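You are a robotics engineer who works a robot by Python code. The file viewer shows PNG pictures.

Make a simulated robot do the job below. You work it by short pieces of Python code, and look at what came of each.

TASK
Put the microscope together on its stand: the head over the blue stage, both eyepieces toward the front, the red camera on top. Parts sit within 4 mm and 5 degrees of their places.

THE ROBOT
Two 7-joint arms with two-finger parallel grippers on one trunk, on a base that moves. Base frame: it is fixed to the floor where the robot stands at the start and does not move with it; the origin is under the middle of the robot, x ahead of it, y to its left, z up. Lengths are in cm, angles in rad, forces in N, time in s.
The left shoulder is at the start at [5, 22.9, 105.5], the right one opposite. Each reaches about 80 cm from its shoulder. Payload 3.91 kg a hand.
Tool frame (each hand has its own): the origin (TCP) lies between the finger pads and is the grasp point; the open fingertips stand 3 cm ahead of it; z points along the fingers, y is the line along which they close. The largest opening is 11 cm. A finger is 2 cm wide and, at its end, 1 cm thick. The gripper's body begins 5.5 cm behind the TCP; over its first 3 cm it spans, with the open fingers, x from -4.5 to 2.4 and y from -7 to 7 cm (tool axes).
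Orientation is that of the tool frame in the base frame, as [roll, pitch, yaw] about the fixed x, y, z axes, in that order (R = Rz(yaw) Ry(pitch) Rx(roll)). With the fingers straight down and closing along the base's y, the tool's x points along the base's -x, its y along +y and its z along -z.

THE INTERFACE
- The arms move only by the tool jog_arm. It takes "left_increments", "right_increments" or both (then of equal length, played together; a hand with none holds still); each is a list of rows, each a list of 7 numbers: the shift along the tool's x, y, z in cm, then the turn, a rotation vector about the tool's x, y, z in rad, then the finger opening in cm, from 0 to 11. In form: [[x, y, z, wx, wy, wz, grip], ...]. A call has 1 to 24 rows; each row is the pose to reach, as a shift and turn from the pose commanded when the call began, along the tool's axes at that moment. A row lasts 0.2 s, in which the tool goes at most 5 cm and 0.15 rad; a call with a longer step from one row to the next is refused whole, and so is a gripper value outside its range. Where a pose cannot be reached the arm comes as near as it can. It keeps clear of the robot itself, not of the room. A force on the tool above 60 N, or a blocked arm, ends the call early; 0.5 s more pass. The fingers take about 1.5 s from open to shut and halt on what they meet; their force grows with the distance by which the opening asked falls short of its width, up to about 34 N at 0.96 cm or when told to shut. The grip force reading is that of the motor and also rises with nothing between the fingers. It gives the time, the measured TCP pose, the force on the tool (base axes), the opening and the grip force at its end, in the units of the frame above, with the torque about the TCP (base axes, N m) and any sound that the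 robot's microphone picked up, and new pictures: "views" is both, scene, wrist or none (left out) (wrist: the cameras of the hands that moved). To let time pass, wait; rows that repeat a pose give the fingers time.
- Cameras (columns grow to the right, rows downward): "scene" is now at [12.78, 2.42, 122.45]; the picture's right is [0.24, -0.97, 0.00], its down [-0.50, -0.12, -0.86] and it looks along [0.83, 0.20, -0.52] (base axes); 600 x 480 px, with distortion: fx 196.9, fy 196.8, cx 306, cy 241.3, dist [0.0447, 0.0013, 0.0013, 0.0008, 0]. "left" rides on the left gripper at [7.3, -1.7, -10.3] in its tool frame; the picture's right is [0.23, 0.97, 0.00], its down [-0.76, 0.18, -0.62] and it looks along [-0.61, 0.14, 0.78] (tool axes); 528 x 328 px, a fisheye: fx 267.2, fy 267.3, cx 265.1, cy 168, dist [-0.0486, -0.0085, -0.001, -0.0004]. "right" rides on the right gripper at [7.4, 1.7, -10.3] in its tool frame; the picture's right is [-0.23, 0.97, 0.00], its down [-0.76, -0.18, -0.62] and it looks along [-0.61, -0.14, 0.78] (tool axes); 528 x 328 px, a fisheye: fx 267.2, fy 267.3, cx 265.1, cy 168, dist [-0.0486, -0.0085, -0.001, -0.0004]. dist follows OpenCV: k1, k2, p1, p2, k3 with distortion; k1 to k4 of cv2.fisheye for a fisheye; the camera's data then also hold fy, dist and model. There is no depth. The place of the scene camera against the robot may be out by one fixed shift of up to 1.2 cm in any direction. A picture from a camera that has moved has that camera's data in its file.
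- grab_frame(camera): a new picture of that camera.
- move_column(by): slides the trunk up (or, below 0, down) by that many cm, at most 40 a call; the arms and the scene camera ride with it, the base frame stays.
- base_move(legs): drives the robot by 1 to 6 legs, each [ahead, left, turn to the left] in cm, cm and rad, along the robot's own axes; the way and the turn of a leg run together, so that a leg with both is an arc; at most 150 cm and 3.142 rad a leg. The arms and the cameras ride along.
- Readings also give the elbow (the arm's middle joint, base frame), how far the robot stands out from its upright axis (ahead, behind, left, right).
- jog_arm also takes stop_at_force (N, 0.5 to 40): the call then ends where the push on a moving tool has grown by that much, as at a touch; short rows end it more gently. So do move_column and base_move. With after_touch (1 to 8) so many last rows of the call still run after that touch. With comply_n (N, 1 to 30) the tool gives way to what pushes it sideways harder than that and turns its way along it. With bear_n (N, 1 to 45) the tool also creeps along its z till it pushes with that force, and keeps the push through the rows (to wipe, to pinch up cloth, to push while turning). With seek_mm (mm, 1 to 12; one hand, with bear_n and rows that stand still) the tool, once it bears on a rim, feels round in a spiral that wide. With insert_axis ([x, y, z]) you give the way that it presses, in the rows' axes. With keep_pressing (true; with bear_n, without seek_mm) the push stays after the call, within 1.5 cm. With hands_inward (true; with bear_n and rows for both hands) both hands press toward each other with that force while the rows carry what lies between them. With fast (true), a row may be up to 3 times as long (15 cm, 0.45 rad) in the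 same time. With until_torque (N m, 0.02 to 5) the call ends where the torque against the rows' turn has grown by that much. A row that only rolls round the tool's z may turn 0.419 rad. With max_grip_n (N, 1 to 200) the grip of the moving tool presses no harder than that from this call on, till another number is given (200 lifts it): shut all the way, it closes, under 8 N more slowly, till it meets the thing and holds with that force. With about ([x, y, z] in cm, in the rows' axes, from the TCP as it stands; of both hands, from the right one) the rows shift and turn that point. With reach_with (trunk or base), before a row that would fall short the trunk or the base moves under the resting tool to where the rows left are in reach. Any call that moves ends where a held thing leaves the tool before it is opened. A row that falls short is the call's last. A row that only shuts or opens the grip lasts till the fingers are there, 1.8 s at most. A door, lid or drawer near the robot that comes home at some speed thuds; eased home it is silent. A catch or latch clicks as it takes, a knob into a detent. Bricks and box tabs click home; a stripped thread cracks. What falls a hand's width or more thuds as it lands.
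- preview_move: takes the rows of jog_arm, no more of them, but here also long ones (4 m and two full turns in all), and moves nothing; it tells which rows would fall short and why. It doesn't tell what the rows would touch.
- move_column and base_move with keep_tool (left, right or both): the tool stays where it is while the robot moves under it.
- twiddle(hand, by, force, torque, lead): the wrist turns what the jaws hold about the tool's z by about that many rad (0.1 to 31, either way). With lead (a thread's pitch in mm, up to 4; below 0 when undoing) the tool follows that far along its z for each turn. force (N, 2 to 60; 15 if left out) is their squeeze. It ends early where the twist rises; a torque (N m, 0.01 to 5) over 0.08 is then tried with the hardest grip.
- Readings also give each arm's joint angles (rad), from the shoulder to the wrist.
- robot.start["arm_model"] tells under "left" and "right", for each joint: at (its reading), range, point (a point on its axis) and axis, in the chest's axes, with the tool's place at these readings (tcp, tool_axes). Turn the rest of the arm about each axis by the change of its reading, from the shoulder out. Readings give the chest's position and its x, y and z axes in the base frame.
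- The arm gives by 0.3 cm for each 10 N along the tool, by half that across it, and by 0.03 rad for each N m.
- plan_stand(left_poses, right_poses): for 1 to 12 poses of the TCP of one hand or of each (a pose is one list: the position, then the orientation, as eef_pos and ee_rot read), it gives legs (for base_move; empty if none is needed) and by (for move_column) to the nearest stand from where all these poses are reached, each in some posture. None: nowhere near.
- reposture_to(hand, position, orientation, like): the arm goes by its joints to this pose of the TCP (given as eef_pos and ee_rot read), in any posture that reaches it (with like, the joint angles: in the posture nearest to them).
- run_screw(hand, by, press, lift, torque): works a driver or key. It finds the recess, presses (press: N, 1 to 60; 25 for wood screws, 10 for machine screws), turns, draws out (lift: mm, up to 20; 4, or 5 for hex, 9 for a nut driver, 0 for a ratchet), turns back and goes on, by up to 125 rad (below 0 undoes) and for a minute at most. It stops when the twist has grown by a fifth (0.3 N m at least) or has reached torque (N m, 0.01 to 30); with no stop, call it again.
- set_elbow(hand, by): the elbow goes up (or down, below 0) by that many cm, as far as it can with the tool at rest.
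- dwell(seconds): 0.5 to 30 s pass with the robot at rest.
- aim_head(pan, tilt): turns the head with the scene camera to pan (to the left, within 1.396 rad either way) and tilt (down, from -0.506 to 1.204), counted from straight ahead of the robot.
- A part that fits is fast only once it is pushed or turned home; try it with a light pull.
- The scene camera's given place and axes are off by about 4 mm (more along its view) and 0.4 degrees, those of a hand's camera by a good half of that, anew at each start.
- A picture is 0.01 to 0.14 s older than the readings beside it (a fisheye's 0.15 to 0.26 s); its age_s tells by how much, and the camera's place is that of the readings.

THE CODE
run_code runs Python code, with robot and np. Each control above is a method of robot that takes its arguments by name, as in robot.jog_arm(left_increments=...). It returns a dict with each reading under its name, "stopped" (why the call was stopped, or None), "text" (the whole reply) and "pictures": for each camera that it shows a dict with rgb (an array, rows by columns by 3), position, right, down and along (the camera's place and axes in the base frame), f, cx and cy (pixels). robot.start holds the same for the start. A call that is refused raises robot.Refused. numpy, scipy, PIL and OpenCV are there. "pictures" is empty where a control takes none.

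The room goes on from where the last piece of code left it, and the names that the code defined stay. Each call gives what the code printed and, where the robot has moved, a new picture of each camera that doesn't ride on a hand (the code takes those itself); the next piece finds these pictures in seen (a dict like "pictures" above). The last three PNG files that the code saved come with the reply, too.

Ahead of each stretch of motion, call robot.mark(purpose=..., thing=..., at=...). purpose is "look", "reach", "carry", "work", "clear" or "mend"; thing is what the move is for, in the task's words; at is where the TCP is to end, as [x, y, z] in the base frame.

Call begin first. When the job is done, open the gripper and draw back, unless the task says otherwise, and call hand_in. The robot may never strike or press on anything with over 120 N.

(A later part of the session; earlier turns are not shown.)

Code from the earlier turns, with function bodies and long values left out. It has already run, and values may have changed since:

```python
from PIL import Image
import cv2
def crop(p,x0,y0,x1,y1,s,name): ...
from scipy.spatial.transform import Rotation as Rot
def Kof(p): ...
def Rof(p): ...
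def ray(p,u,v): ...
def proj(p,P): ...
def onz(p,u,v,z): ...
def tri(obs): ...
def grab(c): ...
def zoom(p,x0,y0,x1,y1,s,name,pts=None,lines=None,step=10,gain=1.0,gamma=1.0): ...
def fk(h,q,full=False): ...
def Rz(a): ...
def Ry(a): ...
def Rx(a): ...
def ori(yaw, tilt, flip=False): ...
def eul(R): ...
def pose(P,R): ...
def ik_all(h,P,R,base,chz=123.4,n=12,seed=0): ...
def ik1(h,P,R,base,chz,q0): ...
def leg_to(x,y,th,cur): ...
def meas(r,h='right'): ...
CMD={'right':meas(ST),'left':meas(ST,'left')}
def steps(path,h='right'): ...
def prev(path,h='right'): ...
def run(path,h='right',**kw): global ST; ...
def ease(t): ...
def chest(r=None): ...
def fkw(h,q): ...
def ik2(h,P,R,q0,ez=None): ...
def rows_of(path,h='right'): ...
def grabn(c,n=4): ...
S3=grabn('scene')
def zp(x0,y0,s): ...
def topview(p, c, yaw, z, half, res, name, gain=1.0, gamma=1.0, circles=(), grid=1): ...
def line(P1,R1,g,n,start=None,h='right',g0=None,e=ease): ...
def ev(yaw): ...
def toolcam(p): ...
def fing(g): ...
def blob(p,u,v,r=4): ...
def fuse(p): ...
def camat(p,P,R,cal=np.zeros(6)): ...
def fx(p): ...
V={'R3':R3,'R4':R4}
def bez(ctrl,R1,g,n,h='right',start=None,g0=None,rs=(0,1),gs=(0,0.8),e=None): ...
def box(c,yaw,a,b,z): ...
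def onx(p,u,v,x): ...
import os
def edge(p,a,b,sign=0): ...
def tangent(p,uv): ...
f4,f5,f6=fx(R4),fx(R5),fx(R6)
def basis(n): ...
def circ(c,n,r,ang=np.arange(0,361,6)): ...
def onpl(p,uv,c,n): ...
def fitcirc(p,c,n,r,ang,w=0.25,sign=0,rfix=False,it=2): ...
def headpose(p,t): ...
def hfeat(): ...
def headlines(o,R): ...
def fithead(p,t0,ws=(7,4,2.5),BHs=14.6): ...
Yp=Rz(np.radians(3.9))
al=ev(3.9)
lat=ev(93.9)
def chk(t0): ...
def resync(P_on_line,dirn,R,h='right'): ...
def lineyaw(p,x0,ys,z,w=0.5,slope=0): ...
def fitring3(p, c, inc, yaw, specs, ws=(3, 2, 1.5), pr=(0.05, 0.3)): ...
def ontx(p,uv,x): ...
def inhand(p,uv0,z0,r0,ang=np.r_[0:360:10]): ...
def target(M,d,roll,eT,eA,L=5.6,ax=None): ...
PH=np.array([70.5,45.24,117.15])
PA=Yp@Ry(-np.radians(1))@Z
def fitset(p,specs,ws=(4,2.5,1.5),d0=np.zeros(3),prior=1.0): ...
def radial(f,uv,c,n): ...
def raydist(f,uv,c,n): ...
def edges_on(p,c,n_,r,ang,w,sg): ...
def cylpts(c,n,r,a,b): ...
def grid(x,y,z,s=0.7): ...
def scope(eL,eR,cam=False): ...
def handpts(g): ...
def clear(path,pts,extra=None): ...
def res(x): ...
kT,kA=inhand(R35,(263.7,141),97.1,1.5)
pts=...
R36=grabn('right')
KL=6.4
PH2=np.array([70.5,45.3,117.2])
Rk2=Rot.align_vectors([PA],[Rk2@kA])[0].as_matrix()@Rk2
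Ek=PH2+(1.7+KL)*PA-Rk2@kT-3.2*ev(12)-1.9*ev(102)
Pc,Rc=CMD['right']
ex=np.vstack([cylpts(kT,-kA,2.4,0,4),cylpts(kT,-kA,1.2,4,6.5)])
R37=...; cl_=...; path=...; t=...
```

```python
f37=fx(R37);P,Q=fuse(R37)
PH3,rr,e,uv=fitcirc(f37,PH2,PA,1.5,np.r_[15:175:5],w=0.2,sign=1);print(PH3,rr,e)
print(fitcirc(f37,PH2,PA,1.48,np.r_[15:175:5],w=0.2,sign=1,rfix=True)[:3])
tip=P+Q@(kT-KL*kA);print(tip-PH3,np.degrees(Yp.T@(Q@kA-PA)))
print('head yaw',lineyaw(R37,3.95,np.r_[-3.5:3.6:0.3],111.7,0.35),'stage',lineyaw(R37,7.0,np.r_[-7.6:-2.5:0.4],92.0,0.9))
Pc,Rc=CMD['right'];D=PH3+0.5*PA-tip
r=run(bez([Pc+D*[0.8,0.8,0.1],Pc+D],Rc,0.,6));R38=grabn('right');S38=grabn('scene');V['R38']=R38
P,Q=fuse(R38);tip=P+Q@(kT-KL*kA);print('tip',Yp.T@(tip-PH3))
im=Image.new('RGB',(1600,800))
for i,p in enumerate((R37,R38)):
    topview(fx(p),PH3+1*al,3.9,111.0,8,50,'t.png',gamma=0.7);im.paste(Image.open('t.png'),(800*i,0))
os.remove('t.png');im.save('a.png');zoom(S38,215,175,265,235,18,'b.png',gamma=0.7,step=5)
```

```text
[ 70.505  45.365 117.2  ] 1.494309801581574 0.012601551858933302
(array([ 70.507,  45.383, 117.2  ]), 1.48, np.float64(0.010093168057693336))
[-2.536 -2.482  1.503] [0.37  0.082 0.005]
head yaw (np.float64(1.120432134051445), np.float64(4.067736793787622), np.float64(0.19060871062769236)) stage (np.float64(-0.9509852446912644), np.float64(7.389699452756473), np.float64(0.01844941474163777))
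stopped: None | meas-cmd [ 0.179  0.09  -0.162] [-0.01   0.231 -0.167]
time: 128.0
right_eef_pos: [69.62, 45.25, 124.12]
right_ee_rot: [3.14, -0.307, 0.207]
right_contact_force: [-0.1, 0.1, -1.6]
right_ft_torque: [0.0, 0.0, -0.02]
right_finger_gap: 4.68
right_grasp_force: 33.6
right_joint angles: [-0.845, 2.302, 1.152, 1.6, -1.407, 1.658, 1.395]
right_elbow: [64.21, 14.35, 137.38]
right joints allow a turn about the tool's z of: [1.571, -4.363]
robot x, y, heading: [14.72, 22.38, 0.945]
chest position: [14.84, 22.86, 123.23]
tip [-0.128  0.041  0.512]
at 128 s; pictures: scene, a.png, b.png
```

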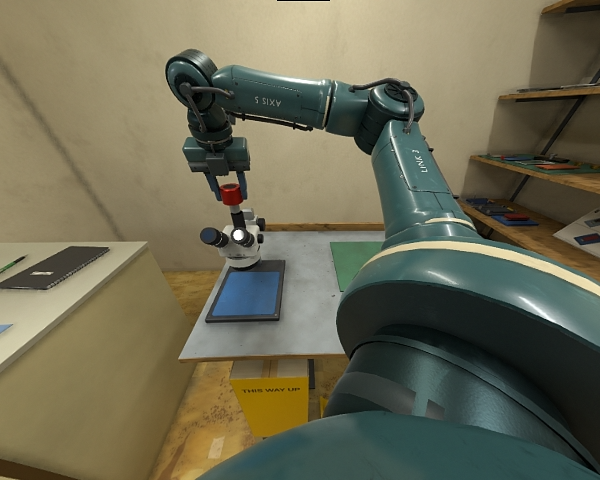

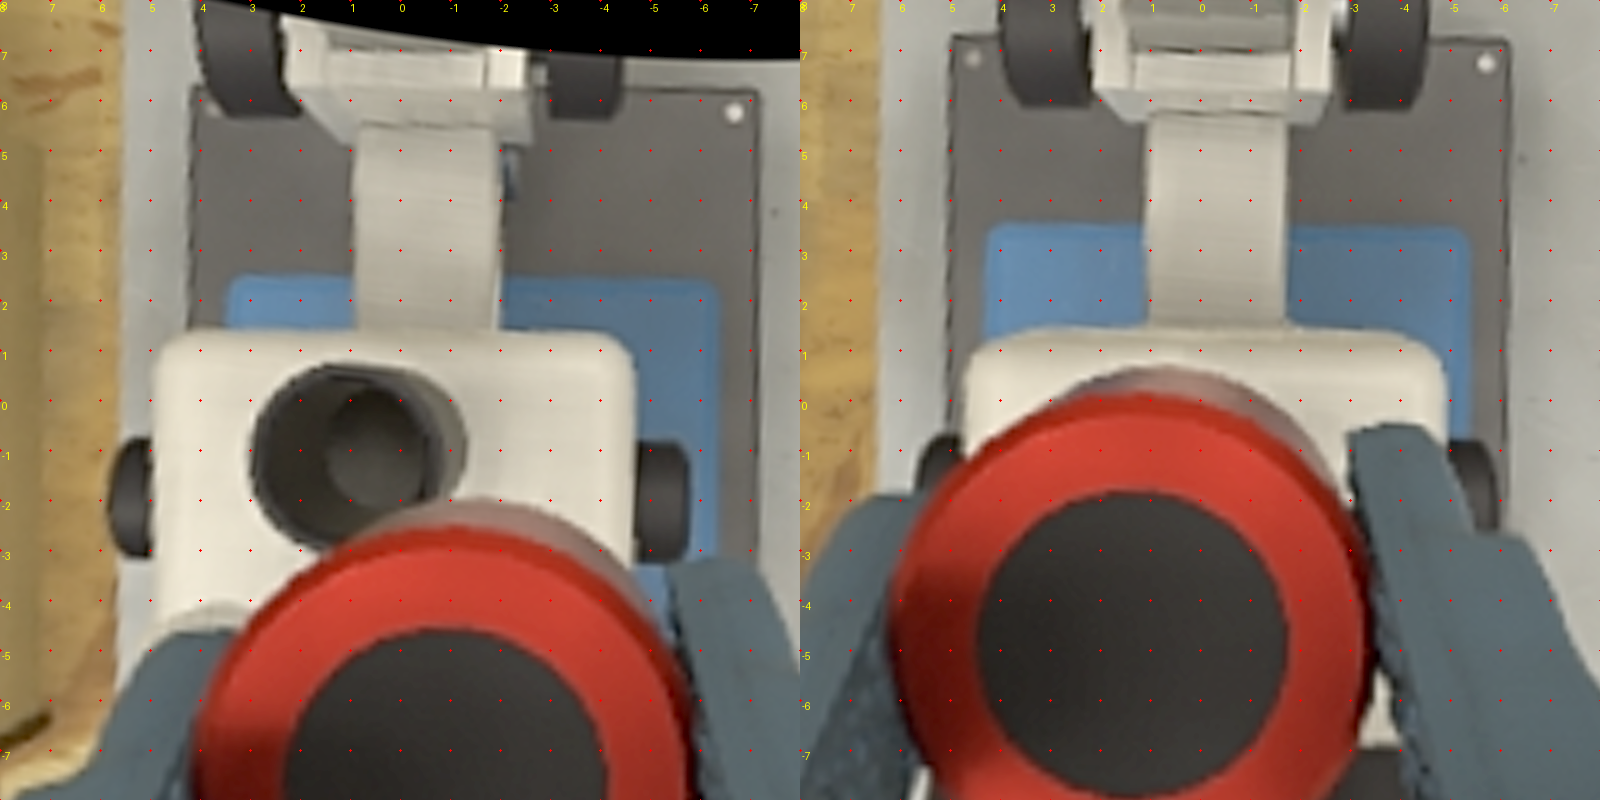

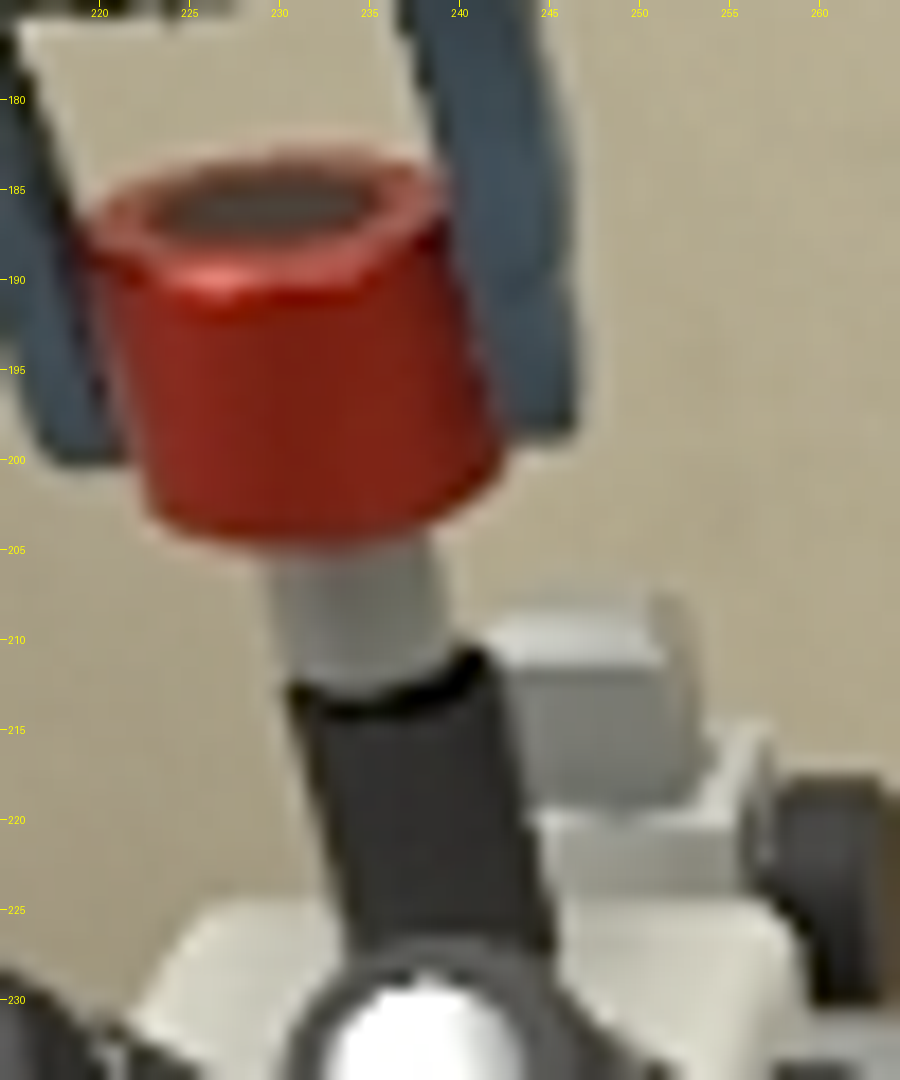

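```python
Pc,Rc=CMD['right'];cor=0.12*al-0.19*lat
ds=[0.03,0.12,0.28,0.45,0.62,0.8,1.0,1.3,1.6,1.9,2.2,2.45]+list(2.45+0.14*np.arange(1,13))
path=[(Pc+cor*min(1,(i+1)/2)-d*PA,Rc,0.) for i,d in enumerate(ds)]
robot.mark(purpose='work',thing='red camera',at=(Pc+cor-3*PA).tolist())
r=run(path,stop_at_force=10)
if r['stopped']: resync(path[-1][0],PA,Rc)
R39=grabn('right');S39=grabn('scene');V['R39']=R39
P,Q=fuse(R39);tip=P+Q@(kT-KL*kA);print('tip',Yp.T@(tip-PH3))
topview(fx(R39),PH3+1*al,3.9,111.0,8,50,'a.png',gamma=0.7);zoom(S39,195,175,275,255,13,'b.png',gamma=0.7,step=5)
```

```text
stopped: stopped in row 22 (right hand): the force on the tool changed by as much as was asked; the commanded pose now lies on the row's line, as far along as the tool got | meas-cmd [0.074 0.057 1.028] [-0.035  0.344 -0.052]
time: 132.9
right_eef_pos: [69.72, 45.04, 121.18]
right_ee_rot: [3.14, -0.305, 0.209]
right_contact_force: [-1.8, -0.5, 0.3]
right_ft_torque: [0.01, 0.11, -0.02]
right_finger_gap: 4.68
right_grasp_force: 33.2
right_joint angles: [-0.834, 2.286, 1.054, 1.658, -1.408, 1.564, 1.419]
right_elbow: [64.41, 14.09, 137.14]
right joints allow a turn about the tool's z of: [1.571, -4.363]
robot x, y, heading: [14.72, 22.39, 0.945]
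chest position: [14.94, 22.85, 123.37]
stopped in row 22 (right hand): the force on the tool changed by as much as was asked; the commanded pose now lies on the row's line, as far along as the tool got
tip [ 0.031 -0.229 -2.476]
at 133 s; pictures: scene, a.png, b.png
```

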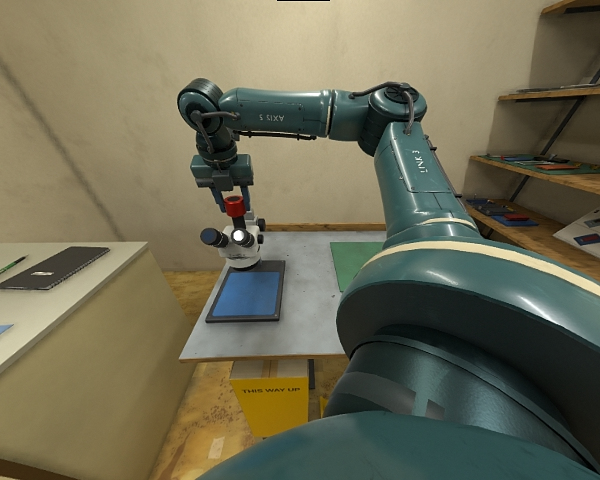

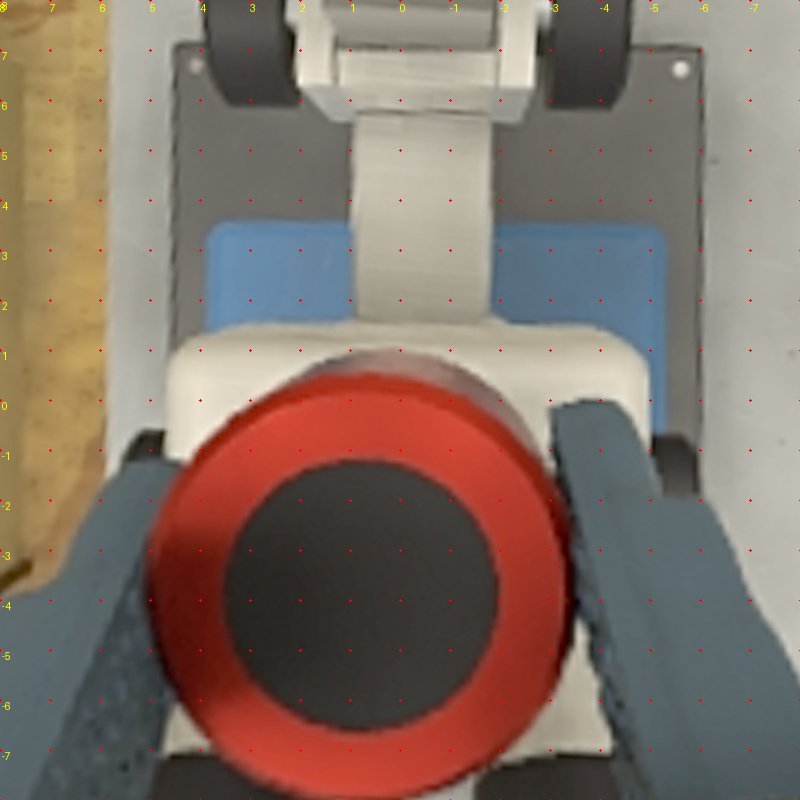

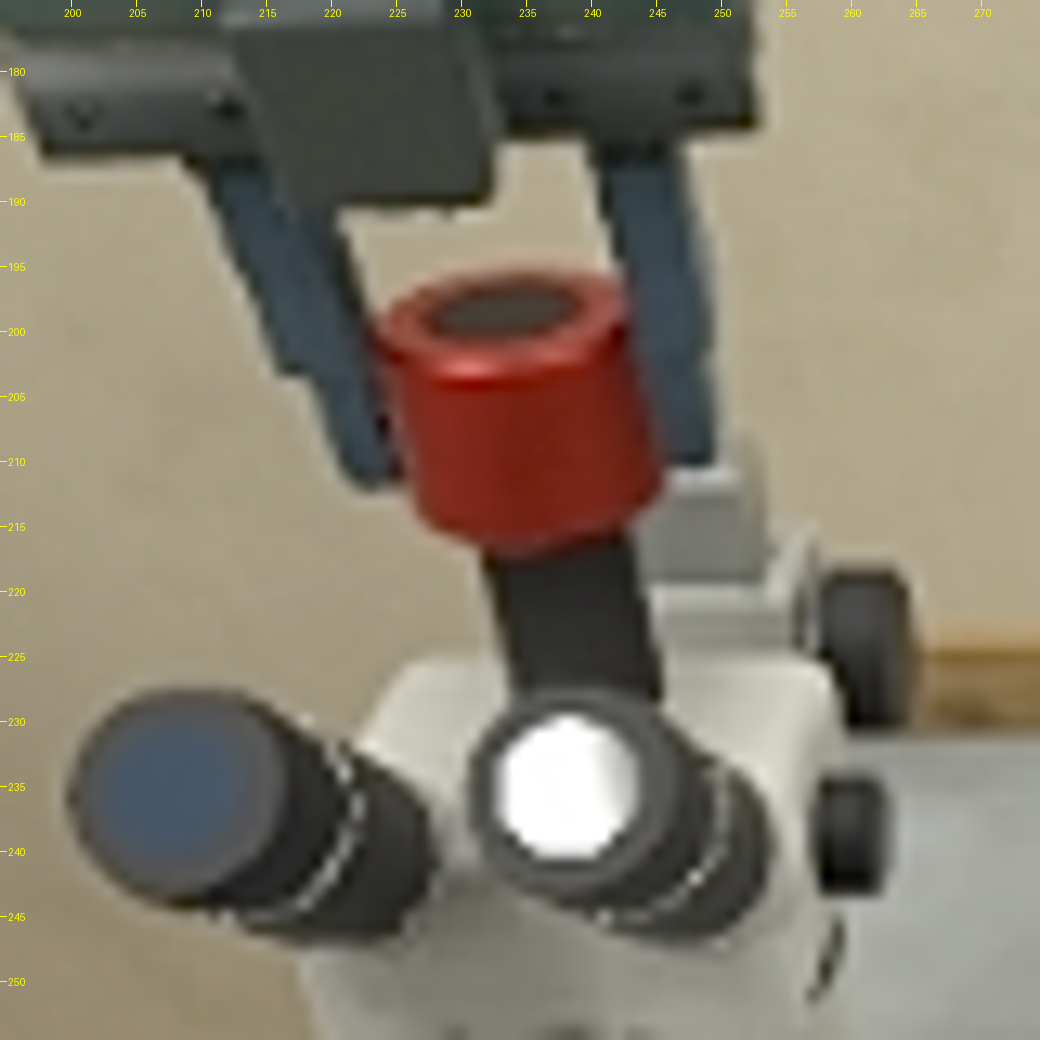

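```python
Pc,Rc=CMD['right'];U=np.array([65,26,125.])
path=[(Pc,Rc,8.)]+bez([Pc+[-0.7,-0.1,8.5],Pc+[-4,-6,9],U],Rc,9.,13,g0=8.)
cl_=clear(path,scope(1,1,True));t=robot.preview_move(right_increments=rows_of(path))['text'];print(t,cl_,steps(path))
if t.startswith('every') and cl_.min()>0.7:
    robot.mark(purpose='clear',thing='red camera',at=U.tolist())
    r=run(path);R40=grabn('right',6);S40=grabn('scene',6)
    zoom(R40,0,0,220,200,5.5,'a.png',gamma=0.6);zoom(S40,180,185,300,330,7.5,'b.png',gamma=0.7)
```

```text
every row is in reach [1.3 1.4 1.4 1.2 1.  2.2 3.  3.5 4.8 6.6 7.8 8.7 9.4 9.6] (np.float64(2.8391519028211416), 0.0)
stopped: None | meas-cmd [ 0.09  0.2  -0.39] [-0.147  0.086 -0.448]
time: 136.5
right_eef_pos: [65.09, 26.2, 124.61]
right_ee_rot: [3.137, -0.309, 0.203]
right_contact_force: [0.0, 0.7, -0.1]
right_ft_torque: [0.03, -0.01, 0.0]
right_finger_gap: 8.94
right_grasp_force: 0.1
right_joint angles: [-0.368, 1.733, 1.037, 2.162, -1.37, 1.988, 1.426]
right_elbow: [63.14, -1.67, 129.18]
right joints allow a turn about the tool's z of: [1.571, -4.363]
robot x, y, heading: [14.72, 22.38, 0.945]
chest position: [15.01, 22.81, 123.37]
at 136 s; pictures: scene, a.png, b.png
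```

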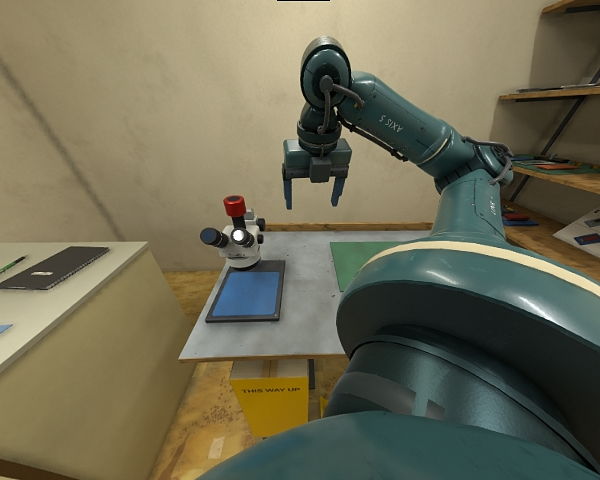

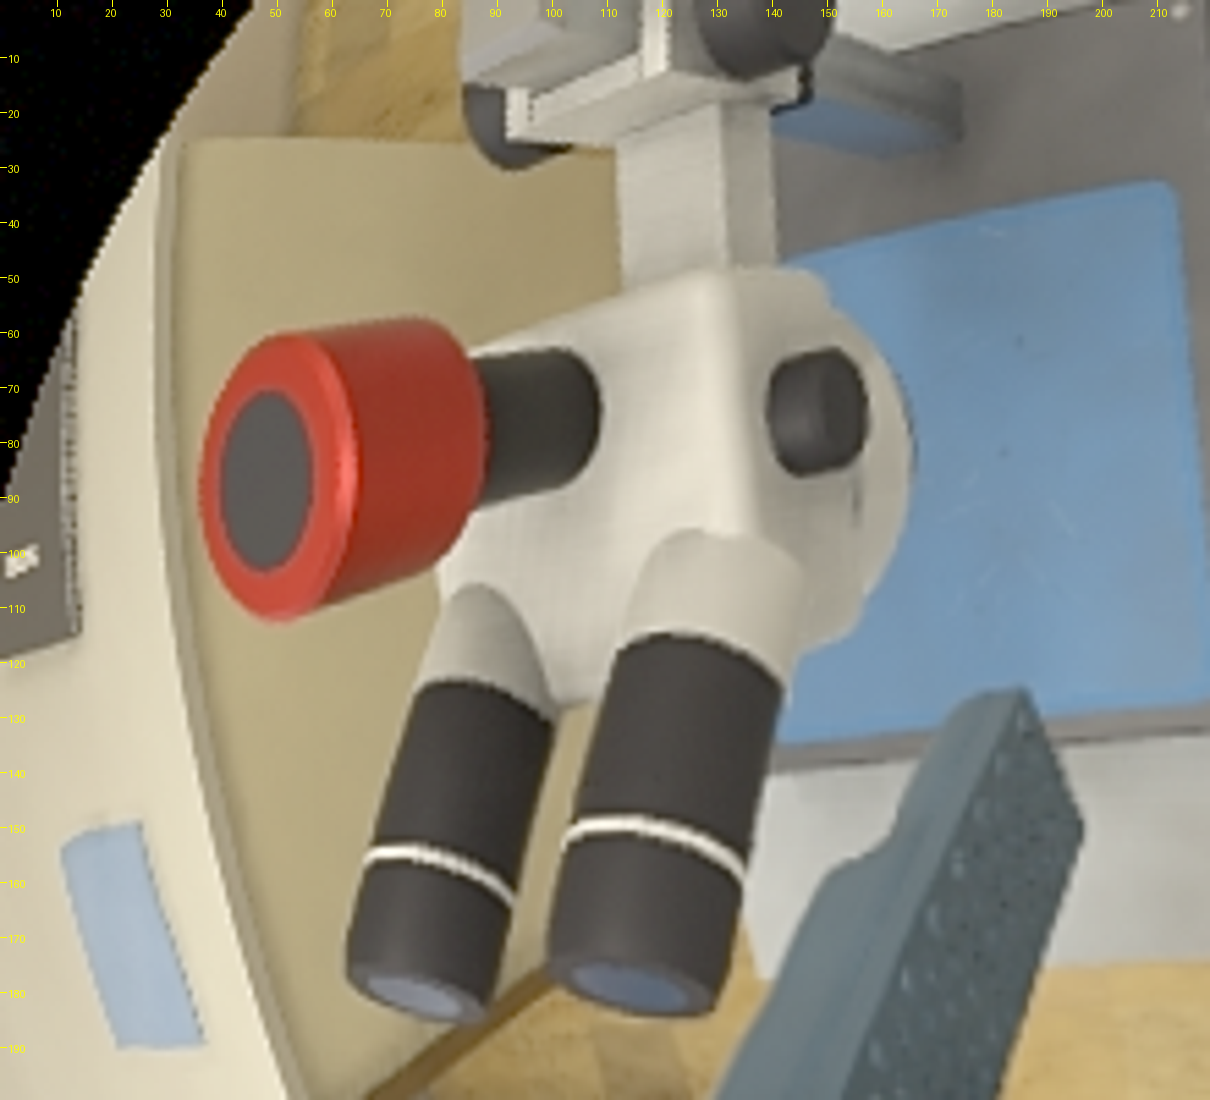

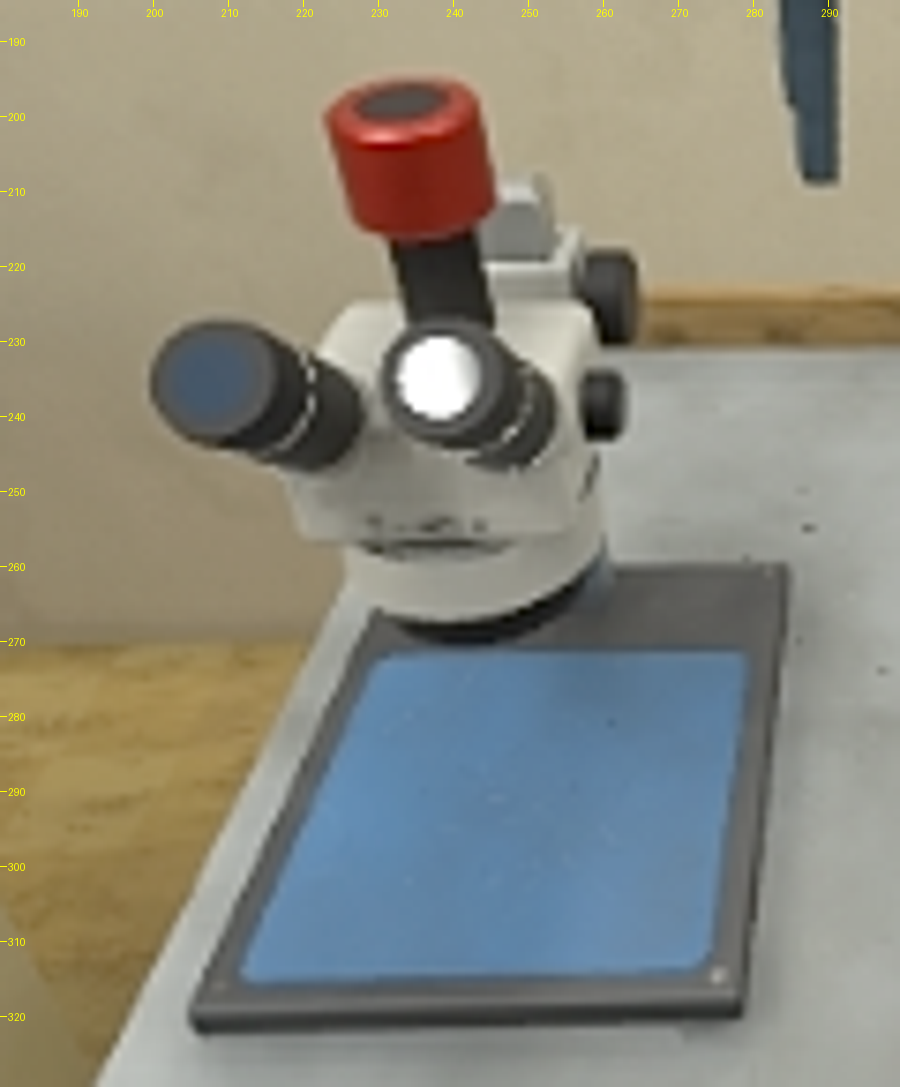

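```python
print('head yaw',lineyaw(R39,4.4,np.r_[-3.0:-2.1:0.15,1.8:3.6:0.15],111.0,0.35),'stage',lineyaw(R39,6.4,np.r_[-4.4:-2:0.2,1.8:3.6:0.2],111.0,0.35))
f40=fx(R40)
ct,rr,e,uv=fitcirc(f40,onz(f40,48.3,87,121.15),PA,1.5,np.r_[0:360:10],w=0.3);print('camera top',ct,rr,e)
def zat(f,uv,c,r):
    o,d=ray(f,*uv);h=np.linalg.norm(d[:2]);return (o+d*(((c[:2]-o[:2])@d[:2])/h-r)/h)[2]
zb=zat(f40,edge(R40,(85,78),(92,78)),ct,2.37);zt=zat(f40,edge(R40,(105,74),(112,74)),ct,1.5);print('red body lower edge above head top',zb-zt,'(tube is 4.86 long)')
print('head body underside below tube top, on the mat',105.55-onx(f5,497,245.8,82.15+2.15)[2],'; tube top now above ring top',PH3[2]-107.35)
print('stand shift px',cv2.phaseCorrelate(S3['rgb'][275:330,200:290].mean(2),S40['rgb'][275:330,200:290].mean(2))[0],'room',cv2.phaseCorrelate(S3['rgb'][200:380,0:190].mean(2),S40['rgb'][200:380,0:190].mean(2))[0])
zoom(R40,0,0,528,328,2.5,'a.png',step=20)
```

```text
head yaw (np.float64(-0.3979147418437973), np.float64(4.387960845034142), np.float64(0.010614039512416606)) stage (np.float64(-0.4593249401653729), np.float64(6.426176770581617), np.float64(0.009745411067737414))
camera top [ 70.482  44.984 121.151] 1.4787323945215907 0.009261651135930249
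red body lower edge above head top 4.781967528935368 (tube is 4.86 long)
head body underside below tube top, on the mat 9.265517866183956 ; tube top now above ring top 9.850160482947032
stand shift px (-0.05820022027489813, -0.23288176249249304) room (-0.05634434279143363, -0.3408817016201908)
at 136 s; pictures: a.png
```

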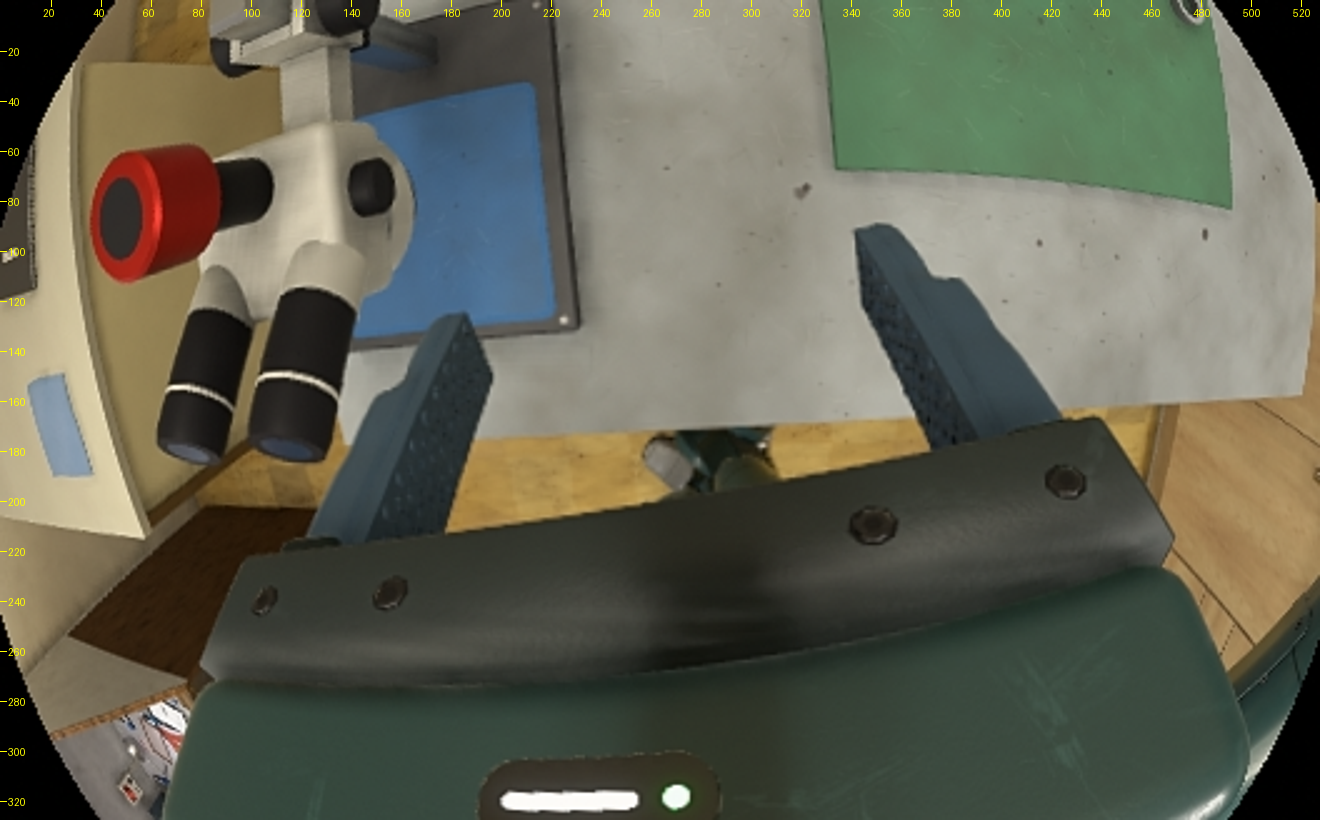

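Request:
hand_in()

```text
Handed in.
```

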